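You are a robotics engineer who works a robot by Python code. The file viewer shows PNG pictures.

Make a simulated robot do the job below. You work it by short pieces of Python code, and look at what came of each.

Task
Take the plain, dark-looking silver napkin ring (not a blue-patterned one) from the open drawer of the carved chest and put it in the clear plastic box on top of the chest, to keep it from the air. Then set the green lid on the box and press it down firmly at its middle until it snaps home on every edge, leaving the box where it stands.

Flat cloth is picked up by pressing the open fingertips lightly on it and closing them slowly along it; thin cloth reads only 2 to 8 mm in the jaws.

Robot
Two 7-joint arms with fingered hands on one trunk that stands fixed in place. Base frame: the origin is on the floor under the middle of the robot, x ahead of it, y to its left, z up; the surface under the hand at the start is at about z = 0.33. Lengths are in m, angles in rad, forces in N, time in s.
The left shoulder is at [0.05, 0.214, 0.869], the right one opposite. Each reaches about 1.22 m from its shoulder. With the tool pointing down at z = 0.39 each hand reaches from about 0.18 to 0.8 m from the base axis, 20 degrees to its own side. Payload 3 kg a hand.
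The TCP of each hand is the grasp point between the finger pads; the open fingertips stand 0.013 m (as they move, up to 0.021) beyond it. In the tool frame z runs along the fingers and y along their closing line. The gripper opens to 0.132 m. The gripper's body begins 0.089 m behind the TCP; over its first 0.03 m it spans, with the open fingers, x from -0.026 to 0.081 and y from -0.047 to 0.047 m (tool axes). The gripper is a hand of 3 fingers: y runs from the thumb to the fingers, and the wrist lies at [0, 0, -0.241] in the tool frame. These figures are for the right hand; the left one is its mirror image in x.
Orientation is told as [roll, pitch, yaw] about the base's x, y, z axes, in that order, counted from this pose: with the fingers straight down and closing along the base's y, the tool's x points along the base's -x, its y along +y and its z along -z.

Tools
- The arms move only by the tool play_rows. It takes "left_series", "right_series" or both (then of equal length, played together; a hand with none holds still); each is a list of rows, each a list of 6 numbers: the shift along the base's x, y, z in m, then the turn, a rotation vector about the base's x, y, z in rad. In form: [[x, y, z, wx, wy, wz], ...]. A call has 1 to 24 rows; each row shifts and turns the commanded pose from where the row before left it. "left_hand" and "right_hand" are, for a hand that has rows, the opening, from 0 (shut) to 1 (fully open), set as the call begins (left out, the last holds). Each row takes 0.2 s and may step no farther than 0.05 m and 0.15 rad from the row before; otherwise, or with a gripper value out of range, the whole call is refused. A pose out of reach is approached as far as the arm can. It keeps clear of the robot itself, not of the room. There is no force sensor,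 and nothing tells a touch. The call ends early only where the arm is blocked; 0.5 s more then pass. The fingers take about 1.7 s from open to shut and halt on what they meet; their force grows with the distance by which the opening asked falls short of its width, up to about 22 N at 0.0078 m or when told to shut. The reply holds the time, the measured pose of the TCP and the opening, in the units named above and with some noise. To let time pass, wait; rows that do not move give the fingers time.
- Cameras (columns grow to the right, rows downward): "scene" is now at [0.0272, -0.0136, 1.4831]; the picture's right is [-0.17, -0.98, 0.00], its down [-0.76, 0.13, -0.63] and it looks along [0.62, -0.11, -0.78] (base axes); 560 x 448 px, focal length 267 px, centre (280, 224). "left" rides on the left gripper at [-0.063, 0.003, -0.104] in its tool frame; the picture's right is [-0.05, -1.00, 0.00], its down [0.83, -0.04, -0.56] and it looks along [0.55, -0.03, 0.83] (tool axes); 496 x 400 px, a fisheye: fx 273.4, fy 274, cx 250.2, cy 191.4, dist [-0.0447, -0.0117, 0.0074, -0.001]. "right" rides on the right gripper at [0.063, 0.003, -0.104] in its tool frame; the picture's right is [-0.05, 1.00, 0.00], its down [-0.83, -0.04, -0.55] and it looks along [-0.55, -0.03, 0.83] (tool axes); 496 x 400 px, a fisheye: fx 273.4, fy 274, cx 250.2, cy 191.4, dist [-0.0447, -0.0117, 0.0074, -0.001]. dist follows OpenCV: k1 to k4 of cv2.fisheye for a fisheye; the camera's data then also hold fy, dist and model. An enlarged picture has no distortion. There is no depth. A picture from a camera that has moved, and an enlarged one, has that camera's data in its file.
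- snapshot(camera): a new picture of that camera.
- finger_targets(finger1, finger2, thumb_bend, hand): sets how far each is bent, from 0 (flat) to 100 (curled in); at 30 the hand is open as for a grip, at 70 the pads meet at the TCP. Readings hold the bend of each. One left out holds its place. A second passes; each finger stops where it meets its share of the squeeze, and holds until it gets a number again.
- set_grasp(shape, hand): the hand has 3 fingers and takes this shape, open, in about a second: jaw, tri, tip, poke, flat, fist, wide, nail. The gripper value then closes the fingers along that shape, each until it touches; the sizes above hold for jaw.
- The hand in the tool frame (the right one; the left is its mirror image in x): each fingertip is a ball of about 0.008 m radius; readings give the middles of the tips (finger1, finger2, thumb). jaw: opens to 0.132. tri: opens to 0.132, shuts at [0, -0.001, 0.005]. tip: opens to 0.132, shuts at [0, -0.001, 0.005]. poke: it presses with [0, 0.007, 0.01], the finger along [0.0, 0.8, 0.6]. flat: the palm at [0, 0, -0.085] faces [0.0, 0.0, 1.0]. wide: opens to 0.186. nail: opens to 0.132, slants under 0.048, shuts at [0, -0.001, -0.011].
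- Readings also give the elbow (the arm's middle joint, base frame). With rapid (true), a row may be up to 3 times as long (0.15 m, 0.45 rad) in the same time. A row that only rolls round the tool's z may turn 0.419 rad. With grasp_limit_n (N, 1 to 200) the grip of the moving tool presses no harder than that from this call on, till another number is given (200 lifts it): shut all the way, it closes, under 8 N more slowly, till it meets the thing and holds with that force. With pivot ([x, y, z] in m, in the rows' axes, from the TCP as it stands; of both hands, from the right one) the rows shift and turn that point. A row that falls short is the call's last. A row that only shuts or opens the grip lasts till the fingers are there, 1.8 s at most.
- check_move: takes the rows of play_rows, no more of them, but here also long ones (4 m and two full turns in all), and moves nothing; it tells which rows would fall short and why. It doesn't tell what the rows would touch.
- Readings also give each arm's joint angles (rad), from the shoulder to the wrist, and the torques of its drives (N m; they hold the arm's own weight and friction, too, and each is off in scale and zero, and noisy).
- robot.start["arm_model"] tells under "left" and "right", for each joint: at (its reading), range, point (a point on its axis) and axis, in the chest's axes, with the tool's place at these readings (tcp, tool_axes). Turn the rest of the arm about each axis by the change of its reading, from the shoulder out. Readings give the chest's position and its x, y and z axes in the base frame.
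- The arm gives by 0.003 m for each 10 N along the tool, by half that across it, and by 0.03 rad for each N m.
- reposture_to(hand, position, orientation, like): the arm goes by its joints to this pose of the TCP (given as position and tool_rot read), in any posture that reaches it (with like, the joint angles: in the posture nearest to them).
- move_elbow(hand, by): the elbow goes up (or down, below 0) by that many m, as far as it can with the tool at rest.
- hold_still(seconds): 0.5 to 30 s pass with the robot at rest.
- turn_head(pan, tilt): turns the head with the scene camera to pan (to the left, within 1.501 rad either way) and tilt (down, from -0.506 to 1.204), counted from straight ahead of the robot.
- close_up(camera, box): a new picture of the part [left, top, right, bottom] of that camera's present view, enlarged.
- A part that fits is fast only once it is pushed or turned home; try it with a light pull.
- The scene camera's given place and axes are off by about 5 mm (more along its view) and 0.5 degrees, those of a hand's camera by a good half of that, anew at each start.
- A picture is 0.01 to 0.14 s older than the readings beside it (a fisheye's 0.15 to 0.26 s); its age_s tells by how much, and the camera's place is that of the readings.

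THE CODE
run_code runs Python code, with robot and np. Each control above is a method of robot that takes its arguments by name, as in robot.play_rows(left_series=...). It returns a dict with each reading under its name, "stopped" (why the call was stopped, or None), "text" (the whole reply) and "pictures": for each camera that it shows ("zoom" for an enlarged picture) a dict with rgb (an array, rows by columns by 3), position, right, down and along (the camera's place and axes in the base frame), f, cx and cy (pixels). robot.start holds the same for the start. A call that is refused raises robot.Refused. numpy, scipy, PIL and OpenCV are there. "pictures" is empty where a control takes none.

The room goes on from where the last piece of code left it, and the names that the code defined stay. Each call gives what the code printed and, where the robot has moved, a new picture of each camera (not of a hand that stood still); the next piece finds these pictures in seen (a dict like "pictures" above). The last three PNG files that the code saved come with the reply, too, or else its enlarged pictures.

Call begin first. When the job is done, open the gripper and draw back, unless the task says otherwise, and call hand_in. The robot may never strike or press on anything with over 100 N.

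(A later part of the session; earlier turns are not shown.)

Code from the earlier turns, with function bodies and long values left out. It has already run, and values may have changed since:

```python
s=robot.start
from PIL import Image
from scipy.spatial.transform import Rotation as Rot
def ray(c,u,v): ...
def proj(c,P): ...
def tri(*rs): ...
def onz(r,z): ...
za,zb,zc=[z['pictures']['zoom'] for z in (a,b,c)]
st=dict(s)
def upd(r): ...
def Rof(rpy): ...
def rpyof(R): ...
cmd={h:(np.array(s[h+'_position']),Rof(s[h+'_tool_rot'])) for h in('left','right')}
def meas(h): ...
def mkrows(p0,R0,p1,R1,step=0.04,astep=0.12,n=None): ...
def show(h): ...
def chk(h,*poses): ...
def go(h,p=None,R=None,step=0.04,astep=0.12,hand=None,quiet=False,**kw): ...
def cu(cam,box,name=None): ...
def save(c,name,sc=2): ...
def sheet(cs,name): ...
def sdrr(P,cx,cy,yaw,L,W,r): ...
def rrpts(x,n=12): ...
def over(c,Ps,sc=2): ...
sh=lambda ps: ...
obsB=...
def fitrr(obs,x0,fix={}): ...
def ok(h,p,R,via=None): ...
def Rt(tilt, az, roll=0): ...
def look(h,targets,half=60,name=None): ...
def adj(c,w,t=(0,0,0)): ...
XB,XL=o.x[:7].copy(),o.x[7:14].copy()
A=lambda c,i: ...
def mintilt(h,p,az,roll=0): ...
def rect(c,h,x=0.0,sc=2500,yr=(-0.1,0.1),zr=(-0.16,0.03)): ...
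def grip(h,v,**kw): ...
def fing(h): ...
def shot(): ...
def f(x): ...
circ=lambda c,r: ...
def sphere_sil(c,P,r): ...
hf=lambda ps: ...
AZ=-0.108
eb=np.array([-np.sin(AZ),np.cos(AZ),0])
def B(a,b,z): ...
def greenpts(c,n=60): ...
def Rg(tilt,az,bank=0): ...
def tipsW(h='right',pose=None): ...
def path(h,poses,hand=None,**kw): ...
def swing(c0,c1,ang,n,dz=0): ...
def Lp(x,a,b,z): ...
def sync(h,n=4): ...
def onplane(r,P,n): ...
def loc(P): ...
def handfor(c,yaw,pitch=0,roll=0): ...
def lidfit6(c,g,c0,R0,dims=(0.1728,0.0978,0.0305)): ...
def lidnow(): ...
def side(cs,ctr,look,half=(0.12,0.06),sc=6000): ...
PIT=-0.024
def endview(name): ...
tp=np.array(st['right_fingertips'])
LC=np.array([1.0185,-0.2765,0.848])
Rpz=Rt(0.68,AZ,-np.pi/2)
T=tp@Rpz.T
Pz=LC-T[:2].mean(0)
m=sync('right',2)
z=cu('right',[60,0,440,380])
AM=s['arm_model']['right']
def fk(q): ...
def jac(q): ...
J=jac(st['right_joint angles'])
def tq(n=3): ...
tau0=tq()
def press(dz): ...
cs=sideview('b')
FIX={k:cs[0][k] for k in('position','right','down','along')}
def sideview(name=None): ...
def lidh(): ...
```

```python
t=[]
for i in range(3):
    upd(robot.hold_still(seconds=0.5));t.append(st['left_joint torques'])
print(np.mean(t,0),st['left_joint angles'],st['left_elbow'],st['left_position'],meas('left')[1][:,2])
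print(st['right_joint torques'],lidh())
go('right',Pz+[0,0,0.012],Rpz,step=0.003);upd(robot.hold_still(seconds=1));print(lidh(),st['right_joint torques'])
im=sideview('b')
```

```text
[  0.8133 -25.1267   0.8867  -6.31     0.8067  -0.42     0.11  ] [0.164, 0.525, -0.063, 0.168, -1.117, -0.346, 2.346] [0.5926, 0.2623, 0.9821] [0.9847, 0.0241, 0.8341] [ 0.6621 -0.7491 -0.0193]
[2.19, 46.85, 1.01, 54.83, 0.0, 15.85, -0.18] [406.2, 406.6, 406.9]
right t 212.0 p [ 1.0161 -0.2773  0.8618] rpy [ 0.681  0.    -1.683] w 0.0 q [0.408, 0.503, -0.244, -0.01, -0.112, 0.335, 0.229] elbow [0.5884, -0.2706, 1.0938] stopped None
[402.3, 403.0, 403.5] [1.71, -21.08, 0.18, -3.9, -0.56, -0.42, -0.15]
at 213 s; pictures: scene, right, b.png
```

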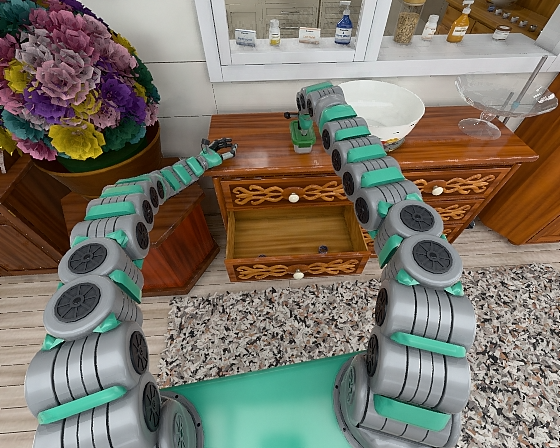

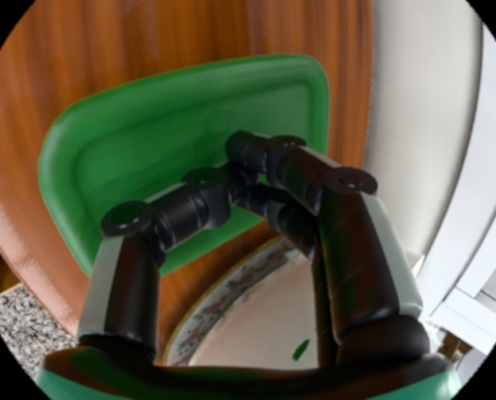

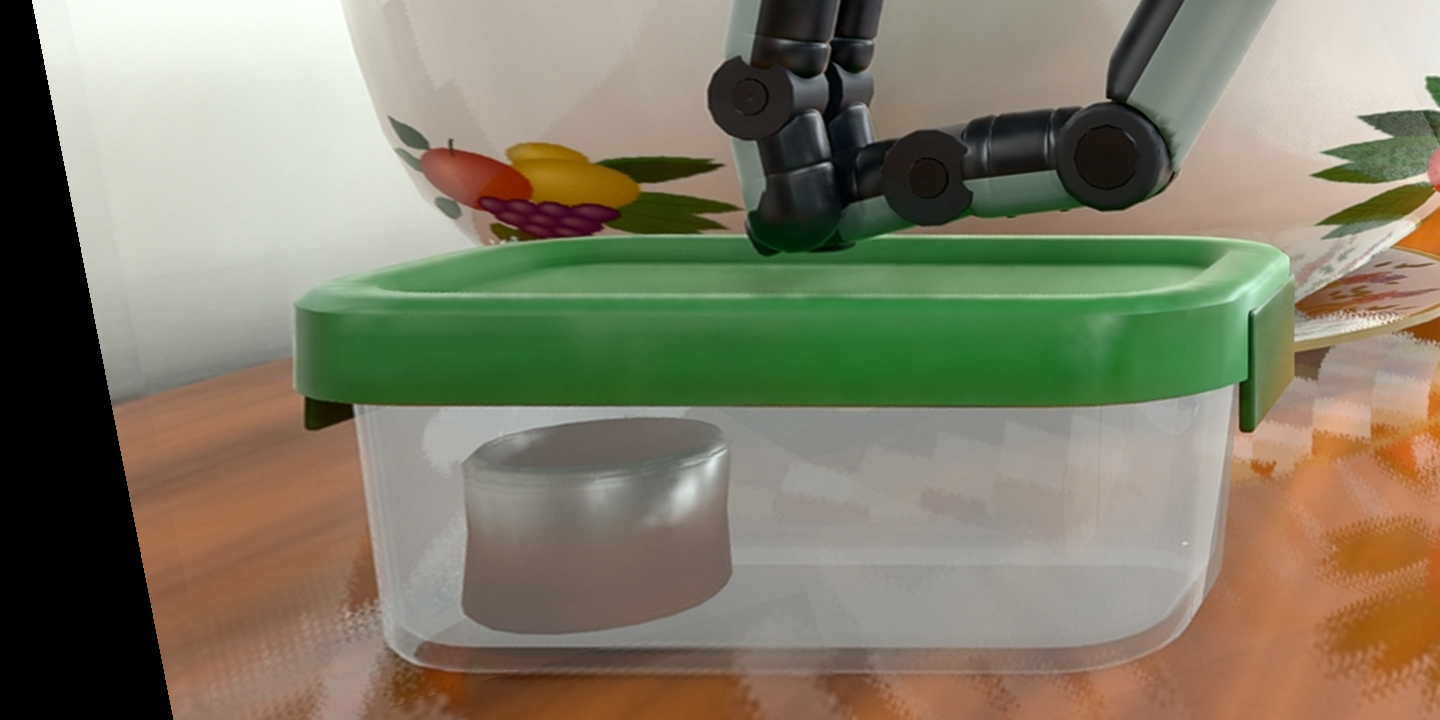

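```python
go('right',Pz+[-0.02,0,0.055],Rpz,step=0.01)
ph,Rh=handfor([1.0190,-0.2752,0.8435],-0.104,PIT)
go('right',ph+[0,0,0.05],Rh,step=0.01,astep=0.1,hand=0.9)
m=sync('right',2);print(m[0]-cmd['right'][0],Rot.from_matrix(m[1]@Rh.T).as_rotvec());fing('right')
go('right',ph,Rh,step=0.008);z=lidnow();print(tipsW())
im=sideview('b');sheet([over(z,[])],'a')
```

```text
right t 214.4 p [ 0.9962 -0.2774  0.9042] rpy [ 0.681  0.001 -1.686] w 0.0 q [0.469, 0.445, -0.279, 0.038, -0.026, 0.318, 0.243] elbow [0.5692, -0.2741, 1.1458] stopped None
right t 218.0 p [ 0.9784 -0.2759  0.8879] rpy [-0.002  0.5    3.049] w 0.1187 q [0.094, 0.464, -0.021, 0.007, -0.012, 0.407, 1.614] elbow [0.5886, -0.2499, 1.1448] stopped None
[ 0.0006  0.0005 -0.0014] [0.0008 0.0009 0.0046]
jaw w 0.1187 bend [34.0, 34.0, 34.0] tips [[0.0125, 0.0672, 0.0054], [-0.0116, 0.0666, 0.0055], [0.0005, -0.068, 0.0035]]
right t 220.7 p [ 0.9774 -0.2762  0.8367] rpy [0.001 0.499 3.053] w 0.1187 q [0.087, 0.466, -0.017, 0.042, -0.014, 0.358, 1.614] elbow [0.592, -0.2484, 1.1256] stopped None
lid by fk [ 1.0198 -0.2736  0.8429] [ 0.0007 -0.0225 -0.0994] by cam [ 1.0202 -0.2735  0.8434] [ 0.004   0.0069 -0.1033] 0.00029
[[ 0.9859 -0.3432  0.8398]
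 [ 0.965  -0.3408  0.8282]
 [ 0.9866 -0.2076  0.8356]]
at 222 s; pictures: scene, right, b.png, a.png
```

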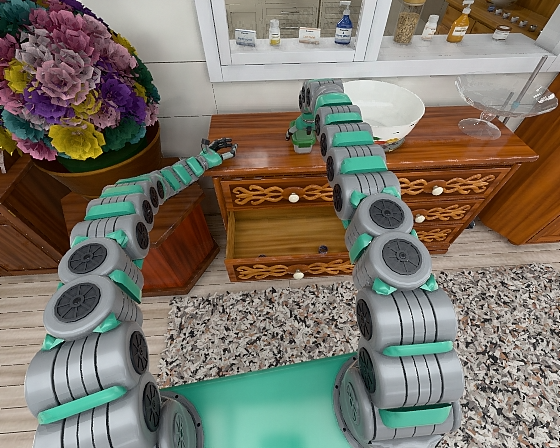

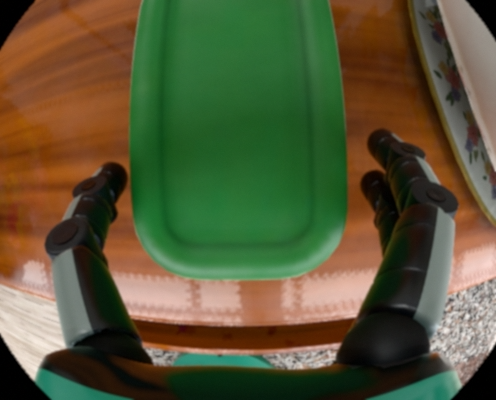

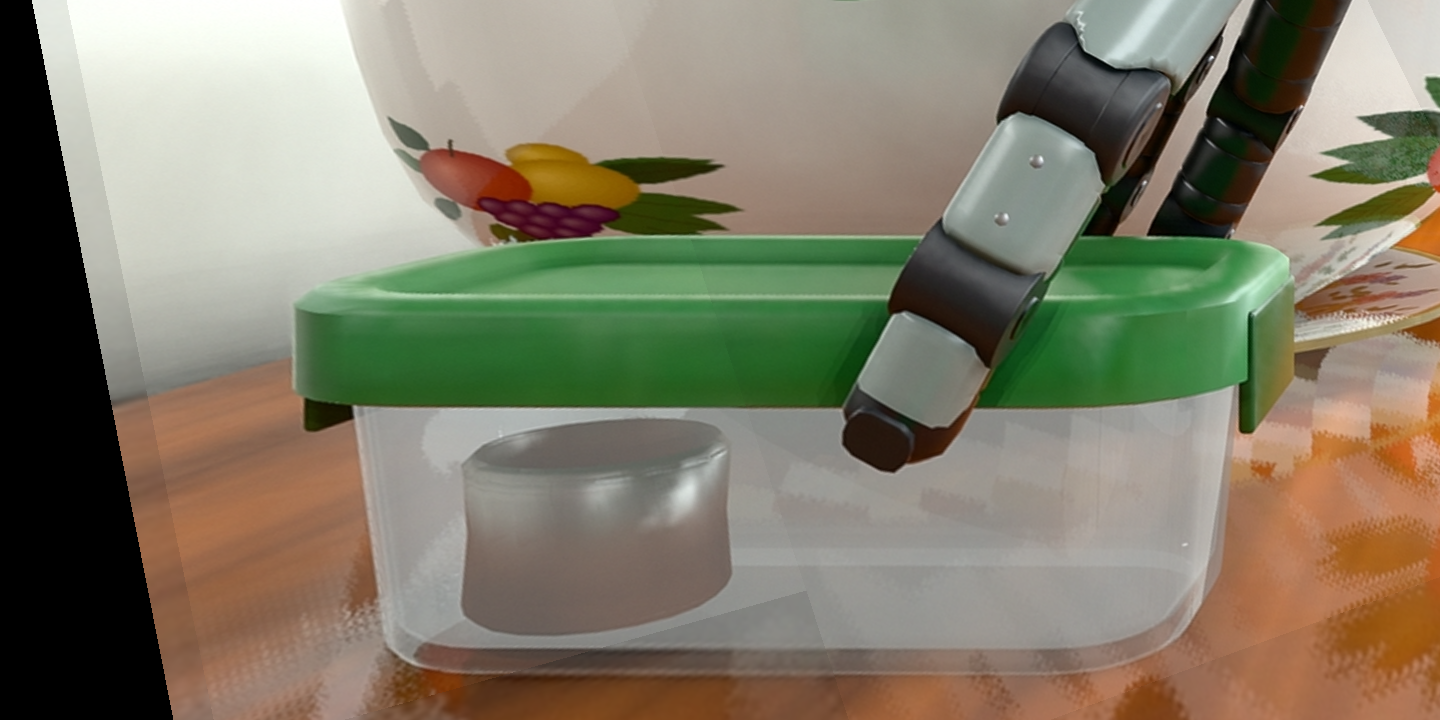

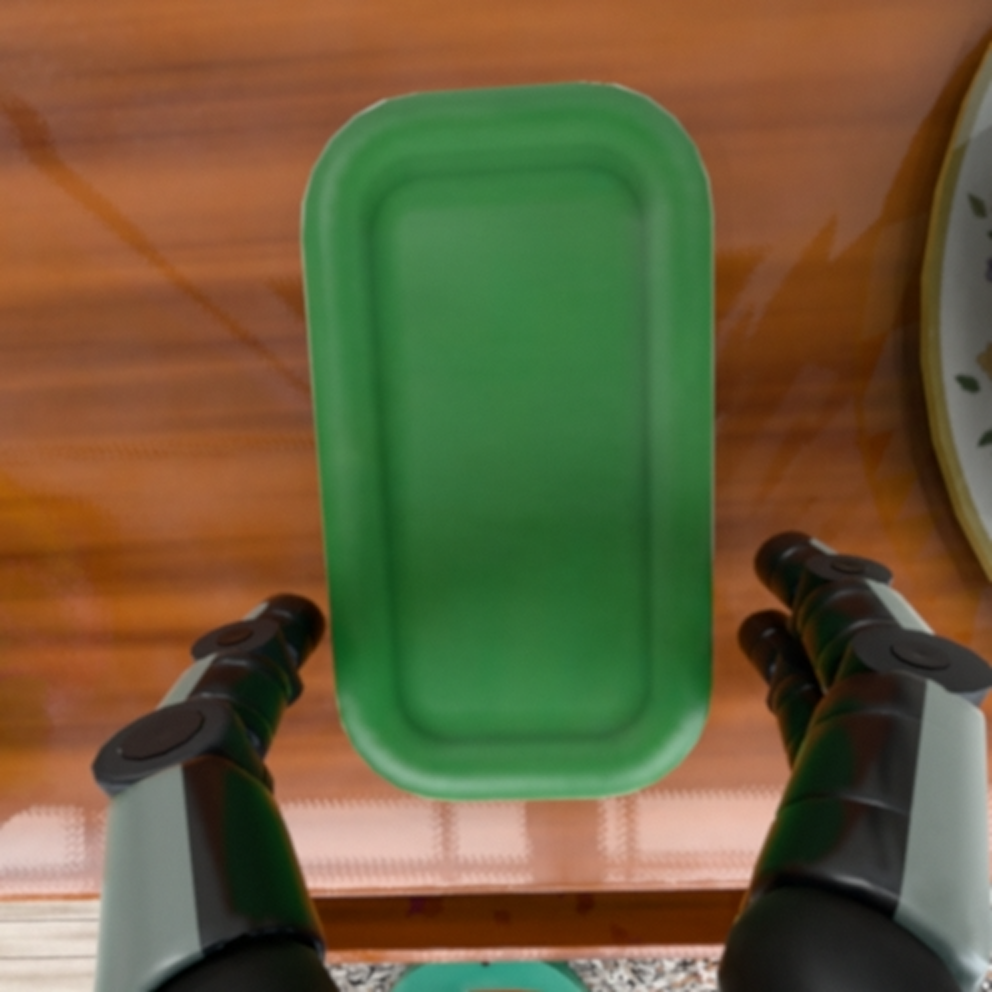

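```python
go('right',ph+[0,0.0005,0.001],Rh,step=0.004)
grip('right',0.0,grasp_limit_n=12);upd(robot.hold_still(seconds=1));fing('right')
ia=sideview('a')
go('right',ph+[0,0.0005,0.006],Rh,step=0.0012);upd(robot.hold_still(seconds=1));fing('right')
ib=sideview('b')
```

```text
right t 222.2 p [ 0.979  -0.2767  0.8394] rpy [0.001 0.5   3.053] w 0.1187 q [0.087, 0.466, -0.017, 0.042, -0.014, 0.358, 1.614] elbow [0.5944, -0.2493, 1.1257] stopped None
jaw w 0.0904 bend [43.0, 43.0, 42.0] tips [[0.0118, 0.0521, 0.0053], [-0.0124, 0.0527, 0.0059], [0.0001, -0.0568, 0.0041]]
right t 226.2 p [ 0.9791 -0.2764  0.8441] rpy [0.001 0.499 3.053] w 0.0901 q [0.087, 0.466, -0.017, 0.038, -0.014, 0.363, 1.614] elbow [0.5952, -0.248, 1.1282] stopped None
jaw w 0.0901 bend [43.0, 43.0, 42.0] tips [[0.0118, 0.0521, 0.0053], [-0.0118, 0.0519, 0.005], [0.0001, -0.0568, 0.0041]]
at 227 s; pictures: scene, right, a.png, b.png
```

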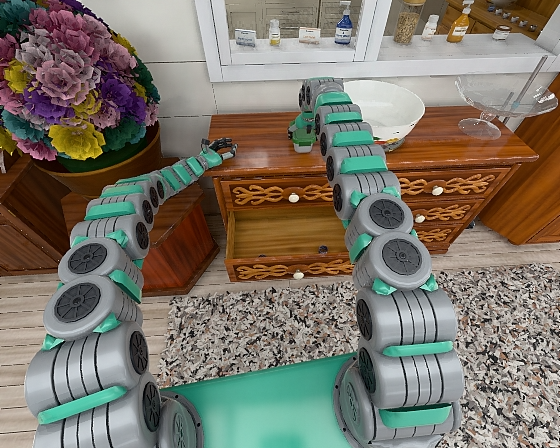

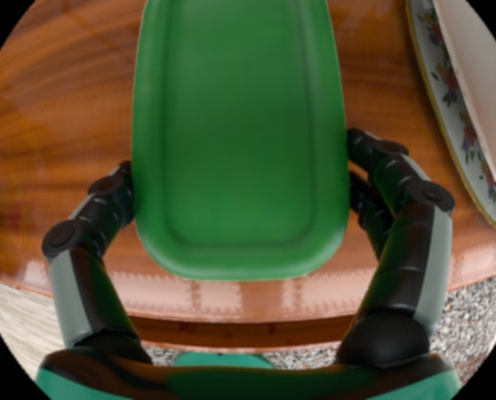

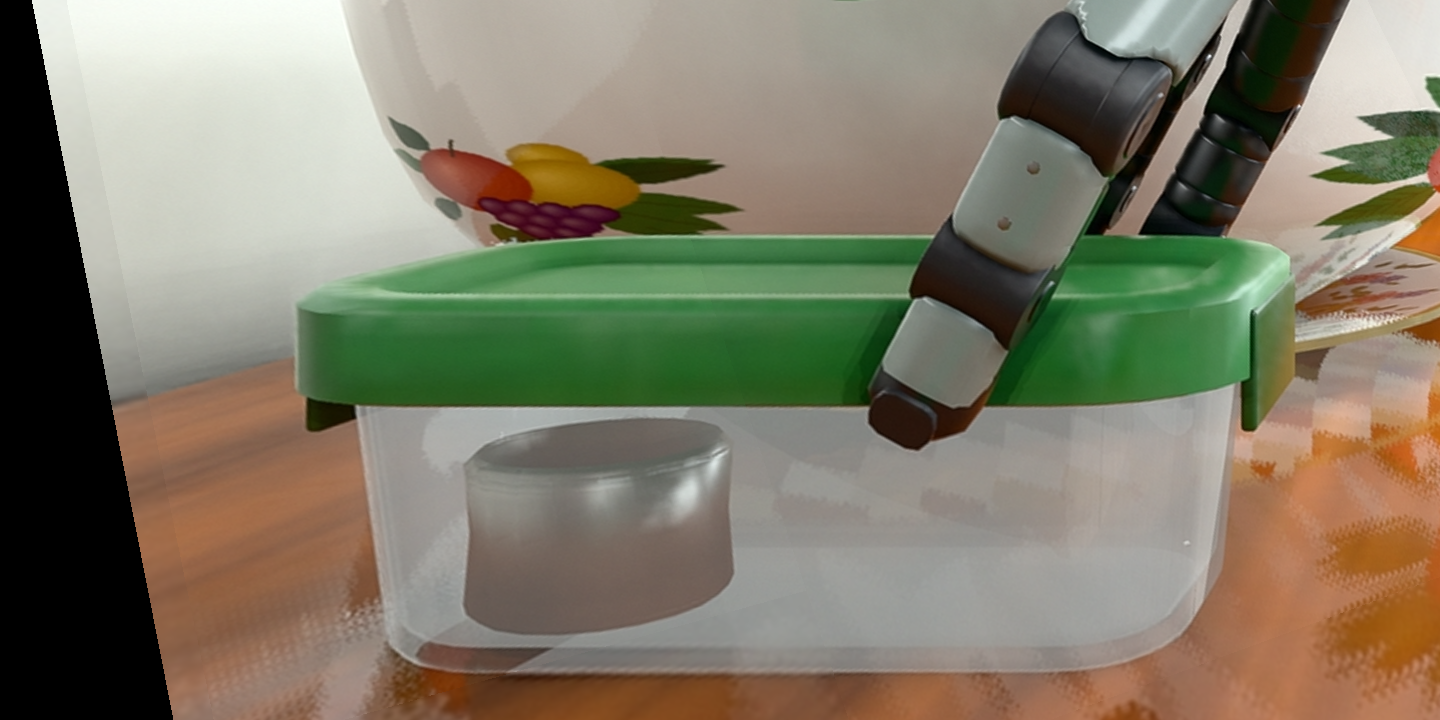

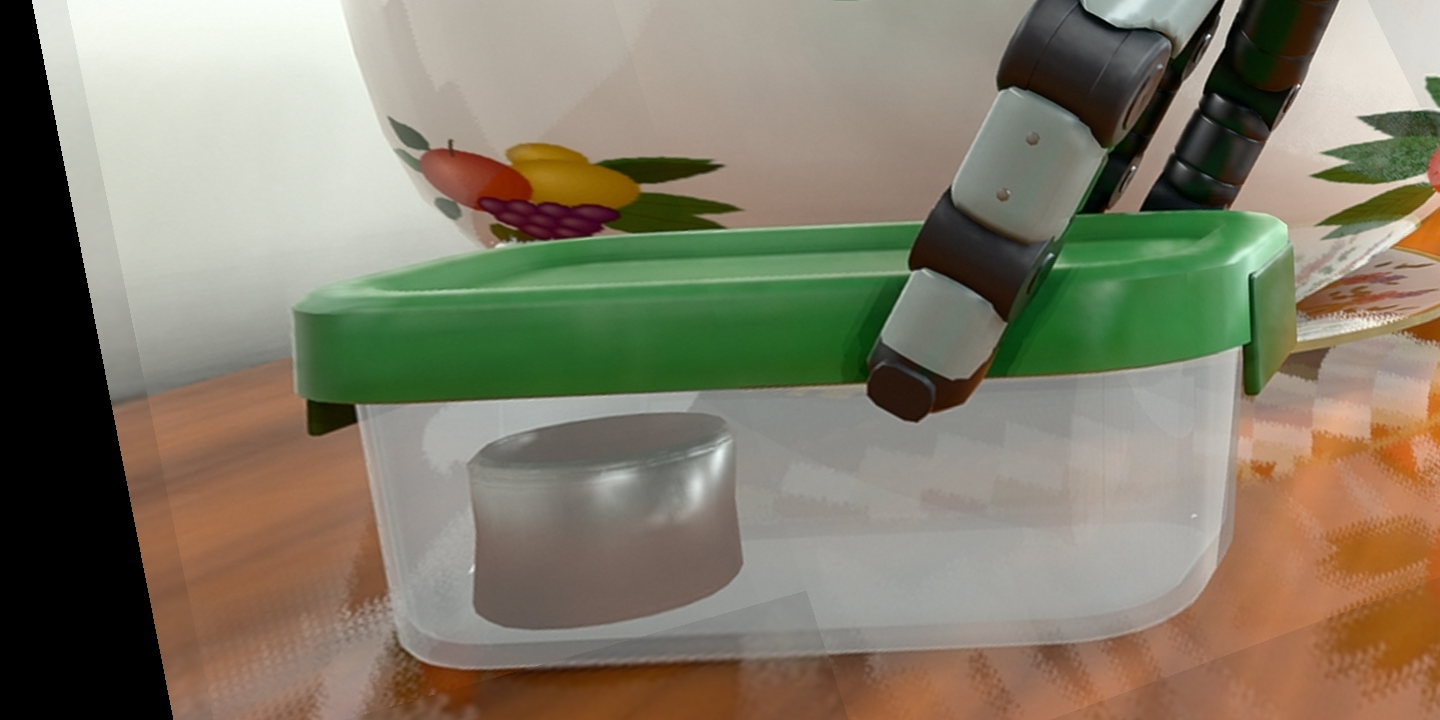

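```python
go('right',ph+[0,0.0005,0.001],Rh,step=0.0012);upd(robot.hold_still(seconds=0.5))
grip('right',0.9);upd(robot.hold_still(seconds=0.7));fing('right')
ia=sideview('a')
go('right',ph+[-0.003,0,0.055],Rh,step=0.01)
grip('right',0.0,grasp_limit_n=200);upd(robot.hold_still(seconds=0.7));fing('right')
go('right',Pz+[-0.02,0,0.05],Rpz,step=0.01,astep=0.1)
go('right',Pz+[0,0,0.012],Rpz,step=0.008);m=sync('right',2);print(m[0]-cmd['right'][0],Rot.from_matrix(m[1]@Rpz.T).as_rotvec());print(tipsW(pose=m))
ib=sideview('b');print(lidh())
```

```text
right t 228.6 p [ 0.9787 -0.2759  0.8383] rpy [0.001 0.499 3.053] w 0.09 q [0.086, 0.466, -0.017, 0.044, -0.016, 0.358, 1.614] elbow [0.5931, -0.2486, 1.1274] stopped None
jaw w 0.1184 bend [34.0, 34.0, 35.0] tips [[0.0111, 0.0667, 0.0051], [-0.0131, 0.0666, 0.0044], [0.0005, -0.0692, 0.0039]]
right t 233.0 p [ 0.9757 -0.276   0.8919] rpy [0.001 0.5   3.053] w 0.1184 q [0.079, 0.454, -0.012, 0.019, -0.014, 0.4, 1.609] elbow [0.5878, -0.2502, 1.1549] stopped None
jaw w 0.0001 bend [73.0, 73.0, 73.0] tips [[0.0123, -0.0001, 0.0037], [-0.0122, 0.0002, 0.0041], [0.0, -0.0031, 0.0023]]
right t 242.5 p [ 0.9955 -0.2759  0.8991] rpy [ 0.68  -0.001 -1.681] w 0.0001 q [0.483, 0.45, -0.29, 0.035, -0.035, 0.318, 0.248] elbow [0.5692, -0.2705, 1.1431] stopped None
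right t 244.2 p [ 1.0138 -0.2773  0.8603] rpy [ 0.678 -0.001 -1.682] w 0.0001 q [0.415, 0.501, -0.248, -0.009, -0.11, 0.333, 0.229] elbow [0.587, -0.2729, 1.0943] stopped None
[-0.0022 -0.0009 -0.0022] [ 0.0001  0.001  -0.0042]
[[ 1.0175 -0.2654  0.8577]
 [ 1.0152 -0.2898  0.8576]
 [ 1.0129 -0.2773  0.8569]]
[404.4, 404.7, 405.1]
at 245 s; pictures: scene, right, a.png, b.png
```

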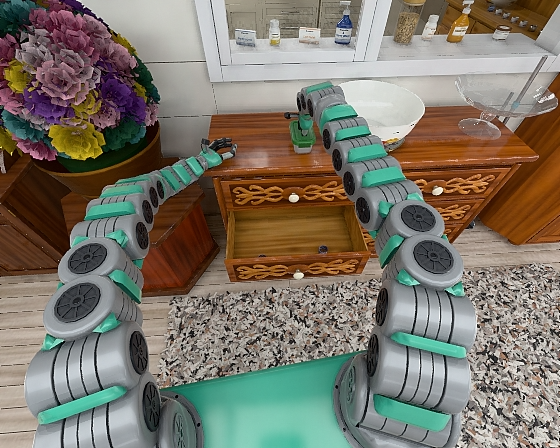

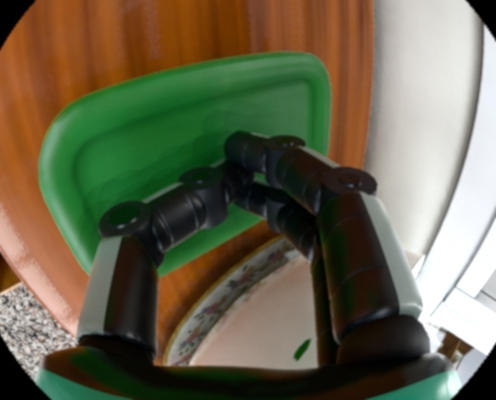

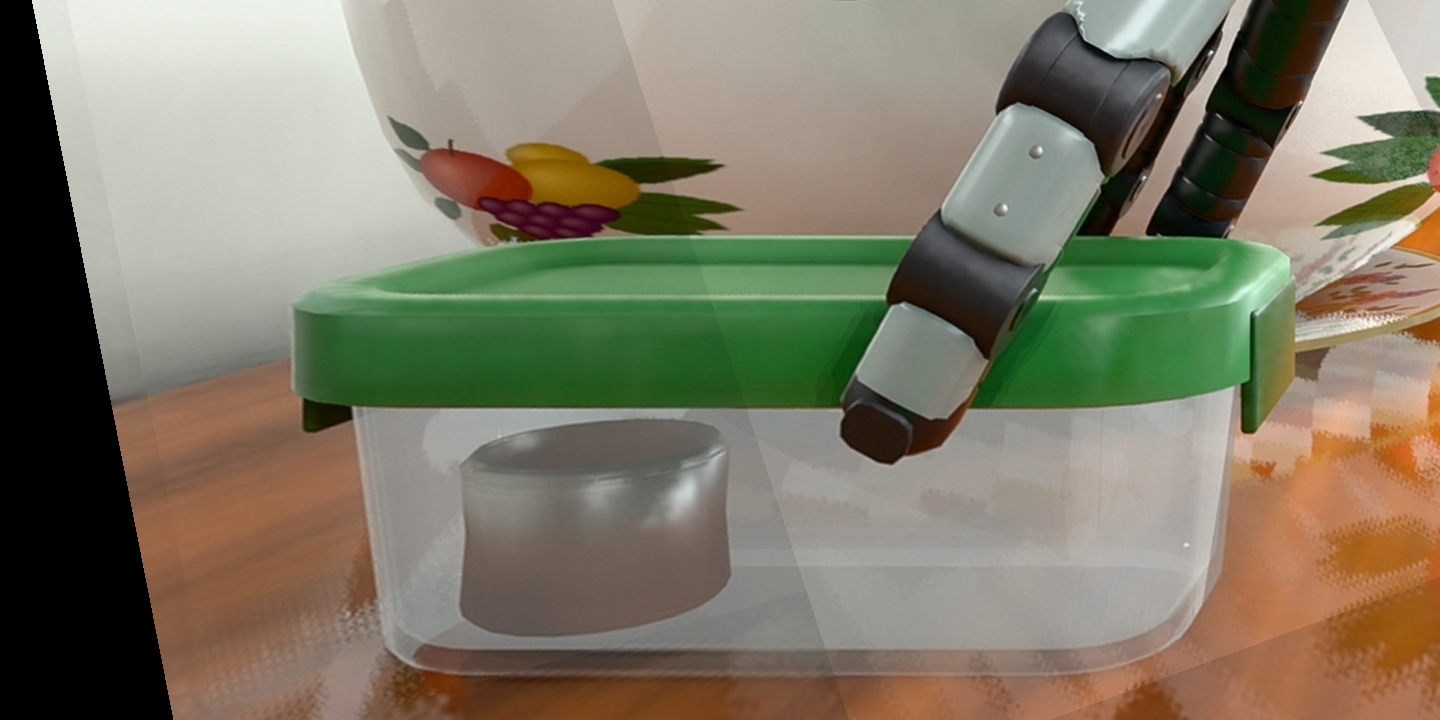

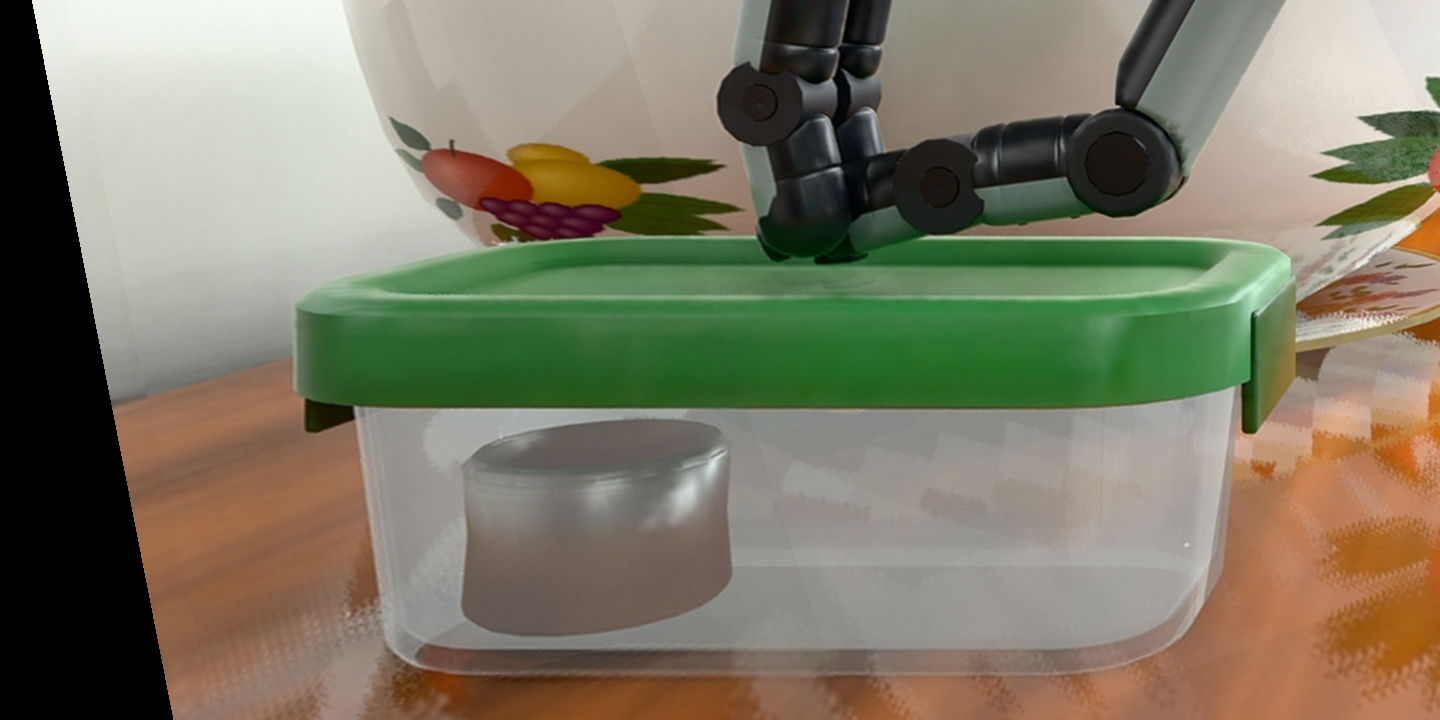

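```python
tau0=tq()
Pz=Pz+[0.001,0.001,0]
for dz in(0.004,-0.002,-0.008,-0.012,-0.015):
    Fe=press(dz)
    if st['stopped'] or st['right_joint torques'][1]-tau0[1]>74:break
upd(robot.hold_still(seconds=1))
ia=sideview('a')
go('right',Pz+[0,0,0.012],Rpz,step=0.003)
go('right',Pz+[-0.03,0,0.07],Rpz,step=0.015);upd(robot.hold_still(seconds=1));print(lidh())
ib=sideview('b')
```

```text
right t 247.6 p [ 1.0166 -0.2765  0.855 ] rpy [ 0.677 -0.001 -1.679] w 0.0001 q [0.407, 0.506, -0.244, -0.012, -0.119, 0.333, 0.229] elbow [0.5897, -0.2729, 1.0899] stopped None
  dz 0.004 meas dz 0.0041 dtau [-0.49    6.58   -0.33    5.5033  0.26    1.6333  0.0333] F [ 1.7 -0.3  2.2] Fz only [2.8 3.4 3.7] lid [405.2, 405.4, 405.7] tips [[0.0123, -0.0001, 0.0037], [-0.0122, 0.0002, 0.0041], [0.0011, -0.0031, 0.001]]
right t 249.1 p [ 1.0159 -0.2753  0.8533] rpy [ 0.682  0.    -1.68 ] w 0.0001 q [0.414, 0.503, -0.248, -0.005, -0.117, 0.326, 0.234] elbow [0.5898, -0.2683, 1.0904] stopped None
  dz -0.002 meas dz 0.0024 dtau [-0.13   32.44    0.37   27.8733  0.35    7.9633  0.0633] F [ 7.8  0.5 11.2] Fz only [14.  17.5 18. ] lid [406.2, 406.4, 406.6] tips [[0.0129, 0.0019, 0.0045], [-0.0119, 0.003, 0.0049], [-0.0002, -0.0024, 0.0006]]
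right t 250.4 p [ 1.016  -0.2753  0.8528] rpy [ 0.687  0.001 -1.682] w 0.0001 q [0.417, 0.499, -0.25, 0.0, -0.113, 0.319, 0.237] elbow [0.5851, -0.271, 1.0911] stopped None
  dz -0.008 meas dz 0.0019 dtau [ 0.68   49.8     0.75   41.6133  0.56   10.8833  0.0033] F [ 8.8  1.2 18.5] Fz only [21.5 26.1 24.7] lid [407.7, 407.7, 407.8] tips [[0.0127, 0.0019, 0.0051], [-0.0118, 0.0045, 0.0054], [-0.0001, -0.0013, 0.001]]
right t 251.7 p [ 1.0151 -0.2761  0.8529] rpy [ 0.693  0.003 -1.681] w 0.0001 q [0.421, 0.497, -0.253, 0.005, -0.112, 0.312, 0.241] elbow [0.5849, -0.272, 1.0923] stopped None
  dz -0.012 meas dz 0.002 dtau [-0.18   62.97    0.01   53.2833  0.71   13.4833 -0.1067] F [11.9  0.7 23.1] Fz only [27.2 33.4 30.6] lid [408.5, 408.6, 408.6] tips [[0.0127, 0.0019, 0.0051], [-0.0118, 0.0045, 0.0054], [-0.0001, -0.0013, 0.001]]
right t 253.0 p [ 1.015  -0.2761  0.8525] rpy [ 0.699  0.003 -1.681] w 0.0001 q [0.424, 0.494, -0.255, 0.01, -0.11, 0.307, 0.244] elbow [0.5826, -0.2725, 1.0914] stopped None
  dz -0.015 meas dz 0.0015 dtau [ 0.61   74.4     0.1    62.6633  0.72   16.6733 -0.0967] F [14.8  1.1 26.9] Fz only [32.1 39.3 37.8] lid [408.4, 408.4, 408.4] tips [[0.0121, 0.0037, 0.0054], [-0.0118, 0.0045, 0.0054], [-0.0004, -0.0012, 0.0]]
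right t 257.0 p [ 1.0161 -0.2743  0.8611] rpy [ 0.678 -0.001 -1.683] w 0.0001 q [0.398, 0.504, -0.237, -0.014, -0.113, 0.337, 0.225] elbow [0.5851, -0.2698, 1.0921] stopped None
right t 258.5 p [ 0.9873 -0.2758  0.9184] rpy [ 0.678 -0.001 -1.683] w 0.0001 q [0.503, 0.428, -0.302, 0.051, 0.009, 0.314, 0.246] elbow [0.5605, -0.2711, 1.1639] stopped None
[404.8, 405.0, 405.4]
at 259 s; pictures: scene, right, a.png, b.png
```

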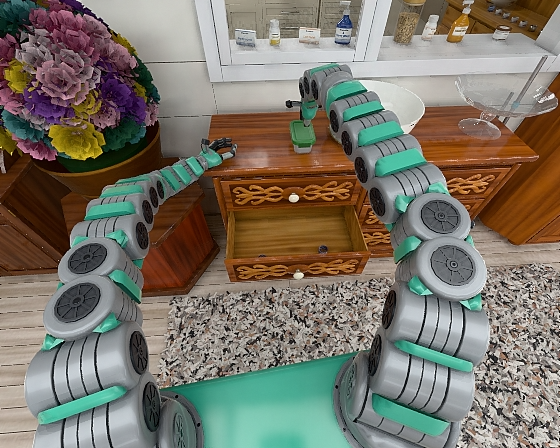

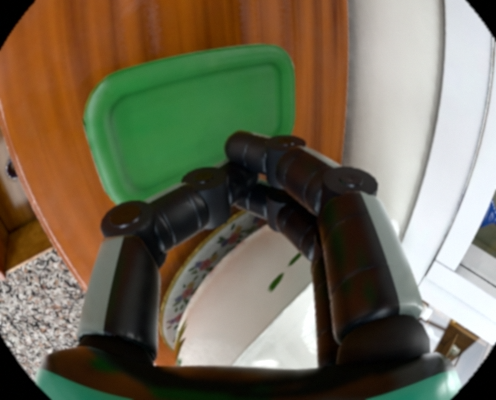

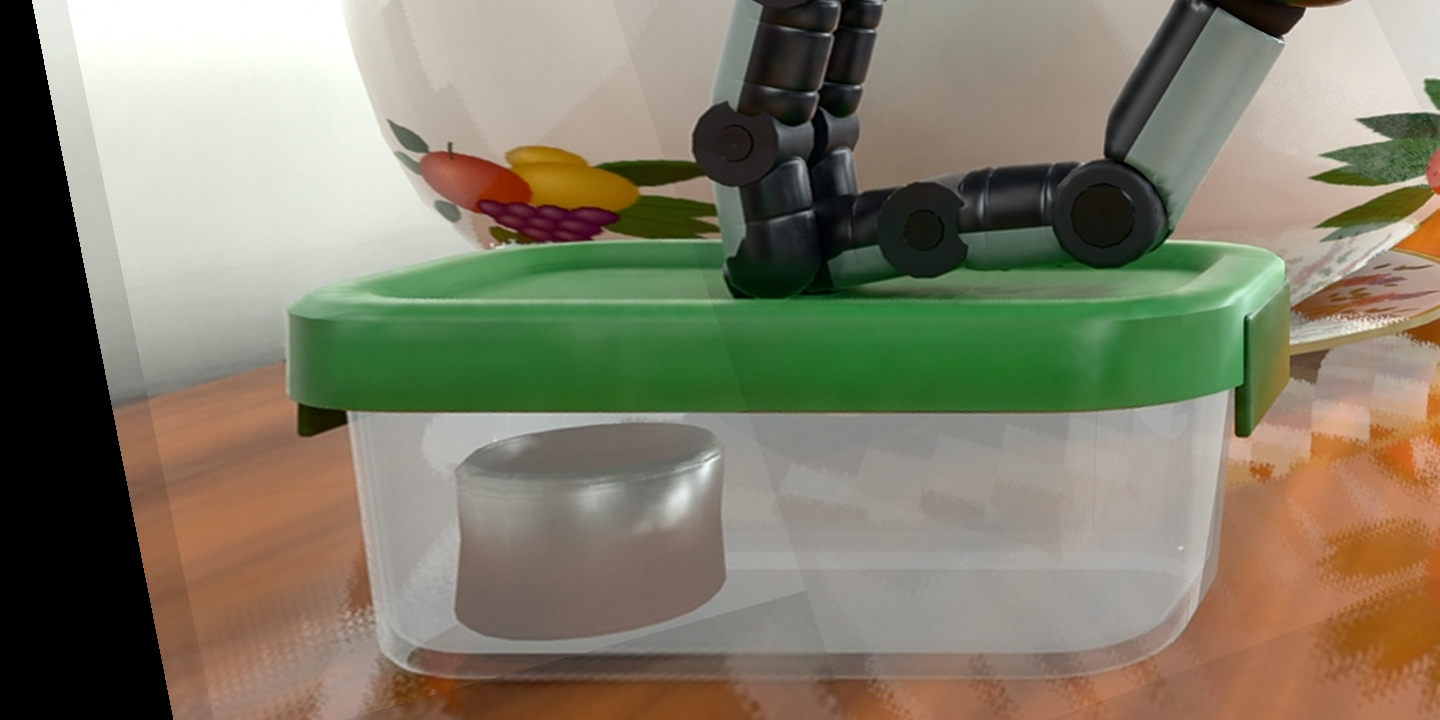

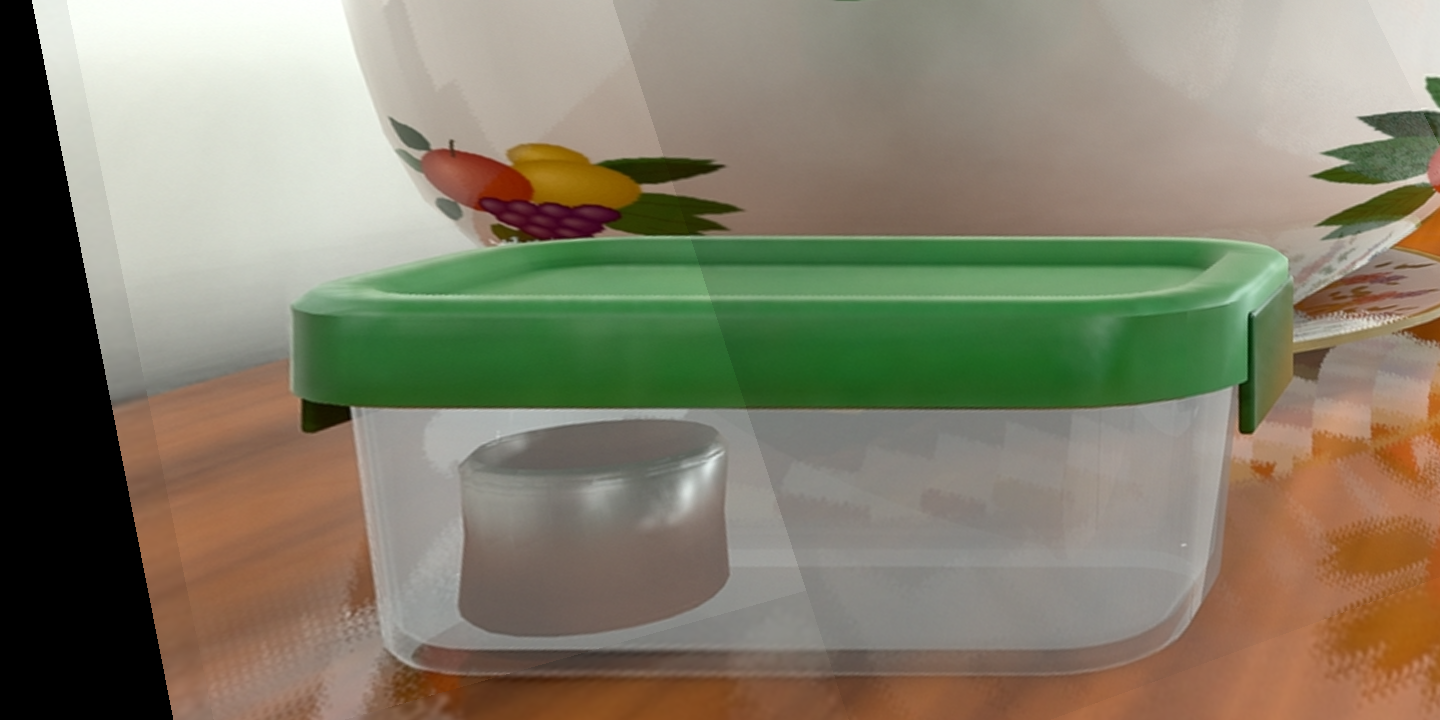

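```python
go('right',[0.85,-0.29,1.0],Rpz,step=0.03)
go('right',[0.63,-0.38,1.06],Rof([0,0,-0.6]),step=0.03,astep=0.1,hand=1.0)
go('left',[0.93,0.09,0.85],Rt(1.55,-0.6,0),step=0.02,astep=0.06)
go('left',[0.78,0.15,0.9],Rt(1.5,-0.55,0),step=0.03)
go('left',[0.62,0.2,1.0],Rt(0.8,-0.3))
go('left',[0.58,0.2,1.05],Rof([0,0,-0.1]),hand=1.0);upd(robot.hold_still(seconds=1))
zf=cu('scene',[200,100,340,190])
F=robot.snapshot(camera='right')['pictures']['right'];pp=proj(F,[0.7,-0.2,0.337]);print(pp)
zd=cu('right',[pp[0]-80,max(0,pp[1]-60),pp[0]+80,pp[1]+60])
sheet([zc,over(zf,[rrpts(fitrr(obsB[2:],XB,{6:0.833})[0])],1)],'a')
sheet([over(zd,[circ(c_,0.023) for c_ in([0.7244,-0.0428,0.3403],[0.674,-0.2637,0.337],[0.7278,-0.3539,0.3356])])],'b')
```

```text
right t 261.8 p [ 0.8518 -0.29    0.9974] rpy [ 0.678 -0.001 -1.683] w 0.0001 q [0.576, 0.202, -0.391, 0.281, 0.796, 0.213, -0.236] elbow [0.445, -0.215, 1.2999] stopped None
right t 265.1 p [ 0.6295 -0.3819  1.0576] rpy [-0.001 -0.001 -0.603] w 0.1313 q [0.794, 0.171, -0.325, 0.206, 0.559, 0.562, -1.337] elbow [0.3991, -0.2893, 1.3812] stopped None
left t 267.3 p [0.9299 0.0916 0.8508] rpy [-0.143 -1.55  -0.458] w 0.0139 q [0.079, 0.417, 0.03, 0.353, -0.808, -0.398, 1.899] elbow [0.5511, 0.2668, 1.0638] stopped None
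left t 268.9 p [0.7797 0.1505 0.9006] rpy [ 0.051 -1.499 -0.599] w 0.0139 q [0.241, 0.291, 0.026, 0.538, -0.84, -0.466, 1.63] elbow [0.4651, 0.3261, 1.1603] stopped None
left t 270.9 p [0.6179 0.2009 0.9998] rpy [-0.002 -0.804 -0.298] w 0.0139 q [0.119, 0.03, 0.192, 0.595, -0.773, -0.016, 1.761] elbow [0.2622, 0.3087, 1.3743] stopped None
left t 272.7 p [0.579  0.2018 1.0489] rpy [-0.007 -0.007 -0.101] w 0.1305 q [-0.401, 0.096, 0.297, 0.326, -0.562, 0.499, 1.724] elbow [0.3443, 0.2647, 1.4068] stopped None
[312.4067  38.0059]
at 274 s; pictures: scene, right, left, a.png, b.png
```

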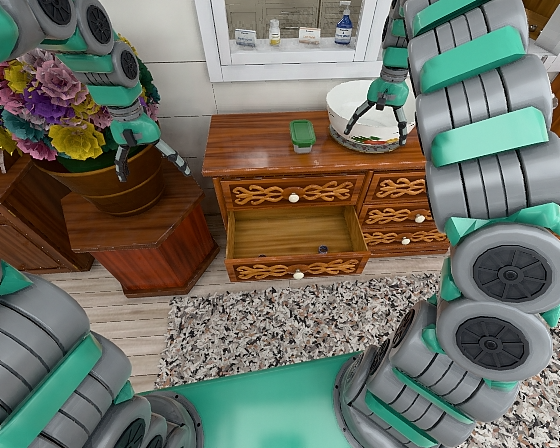

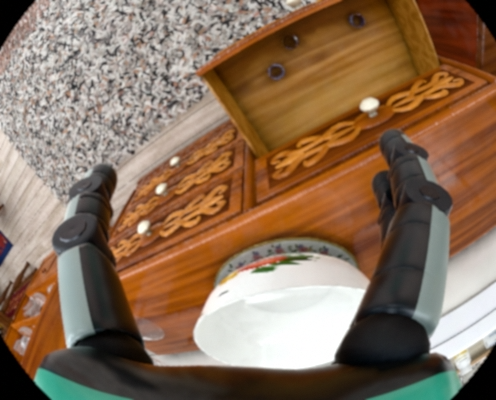

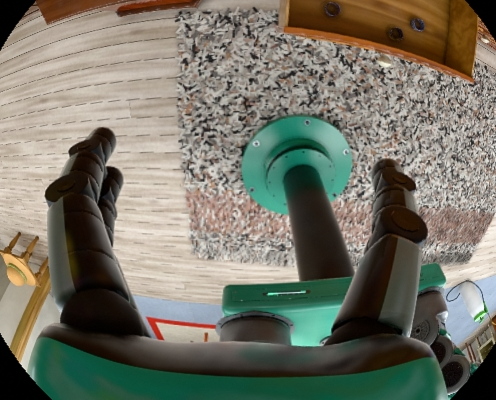

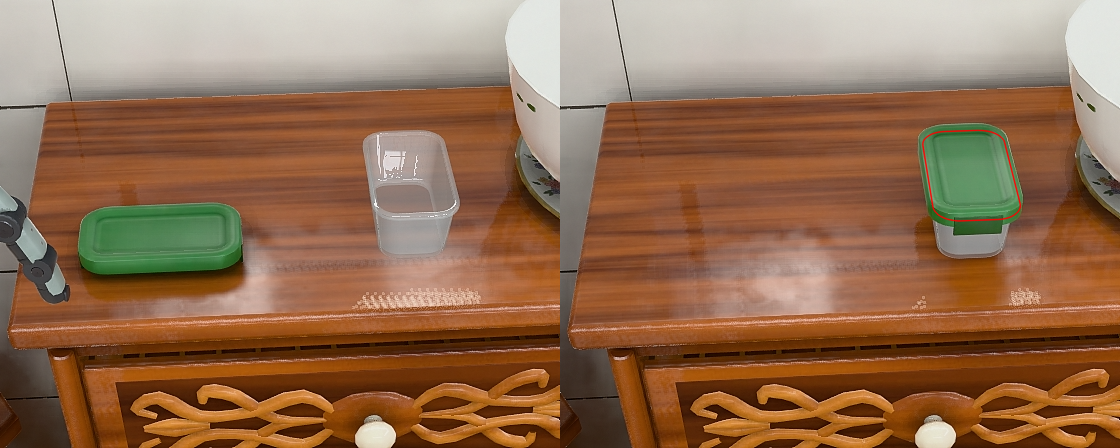

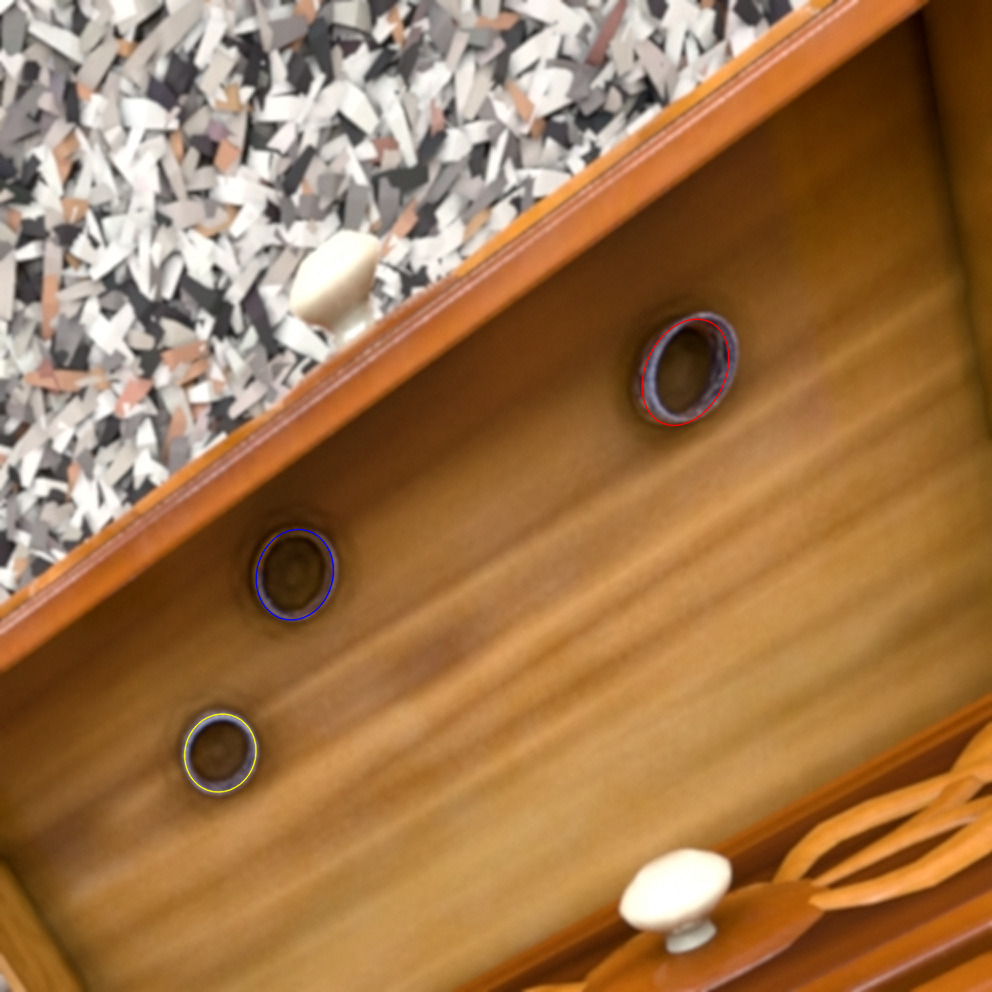

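Request:
hand_in()

```text
Handed in.
```

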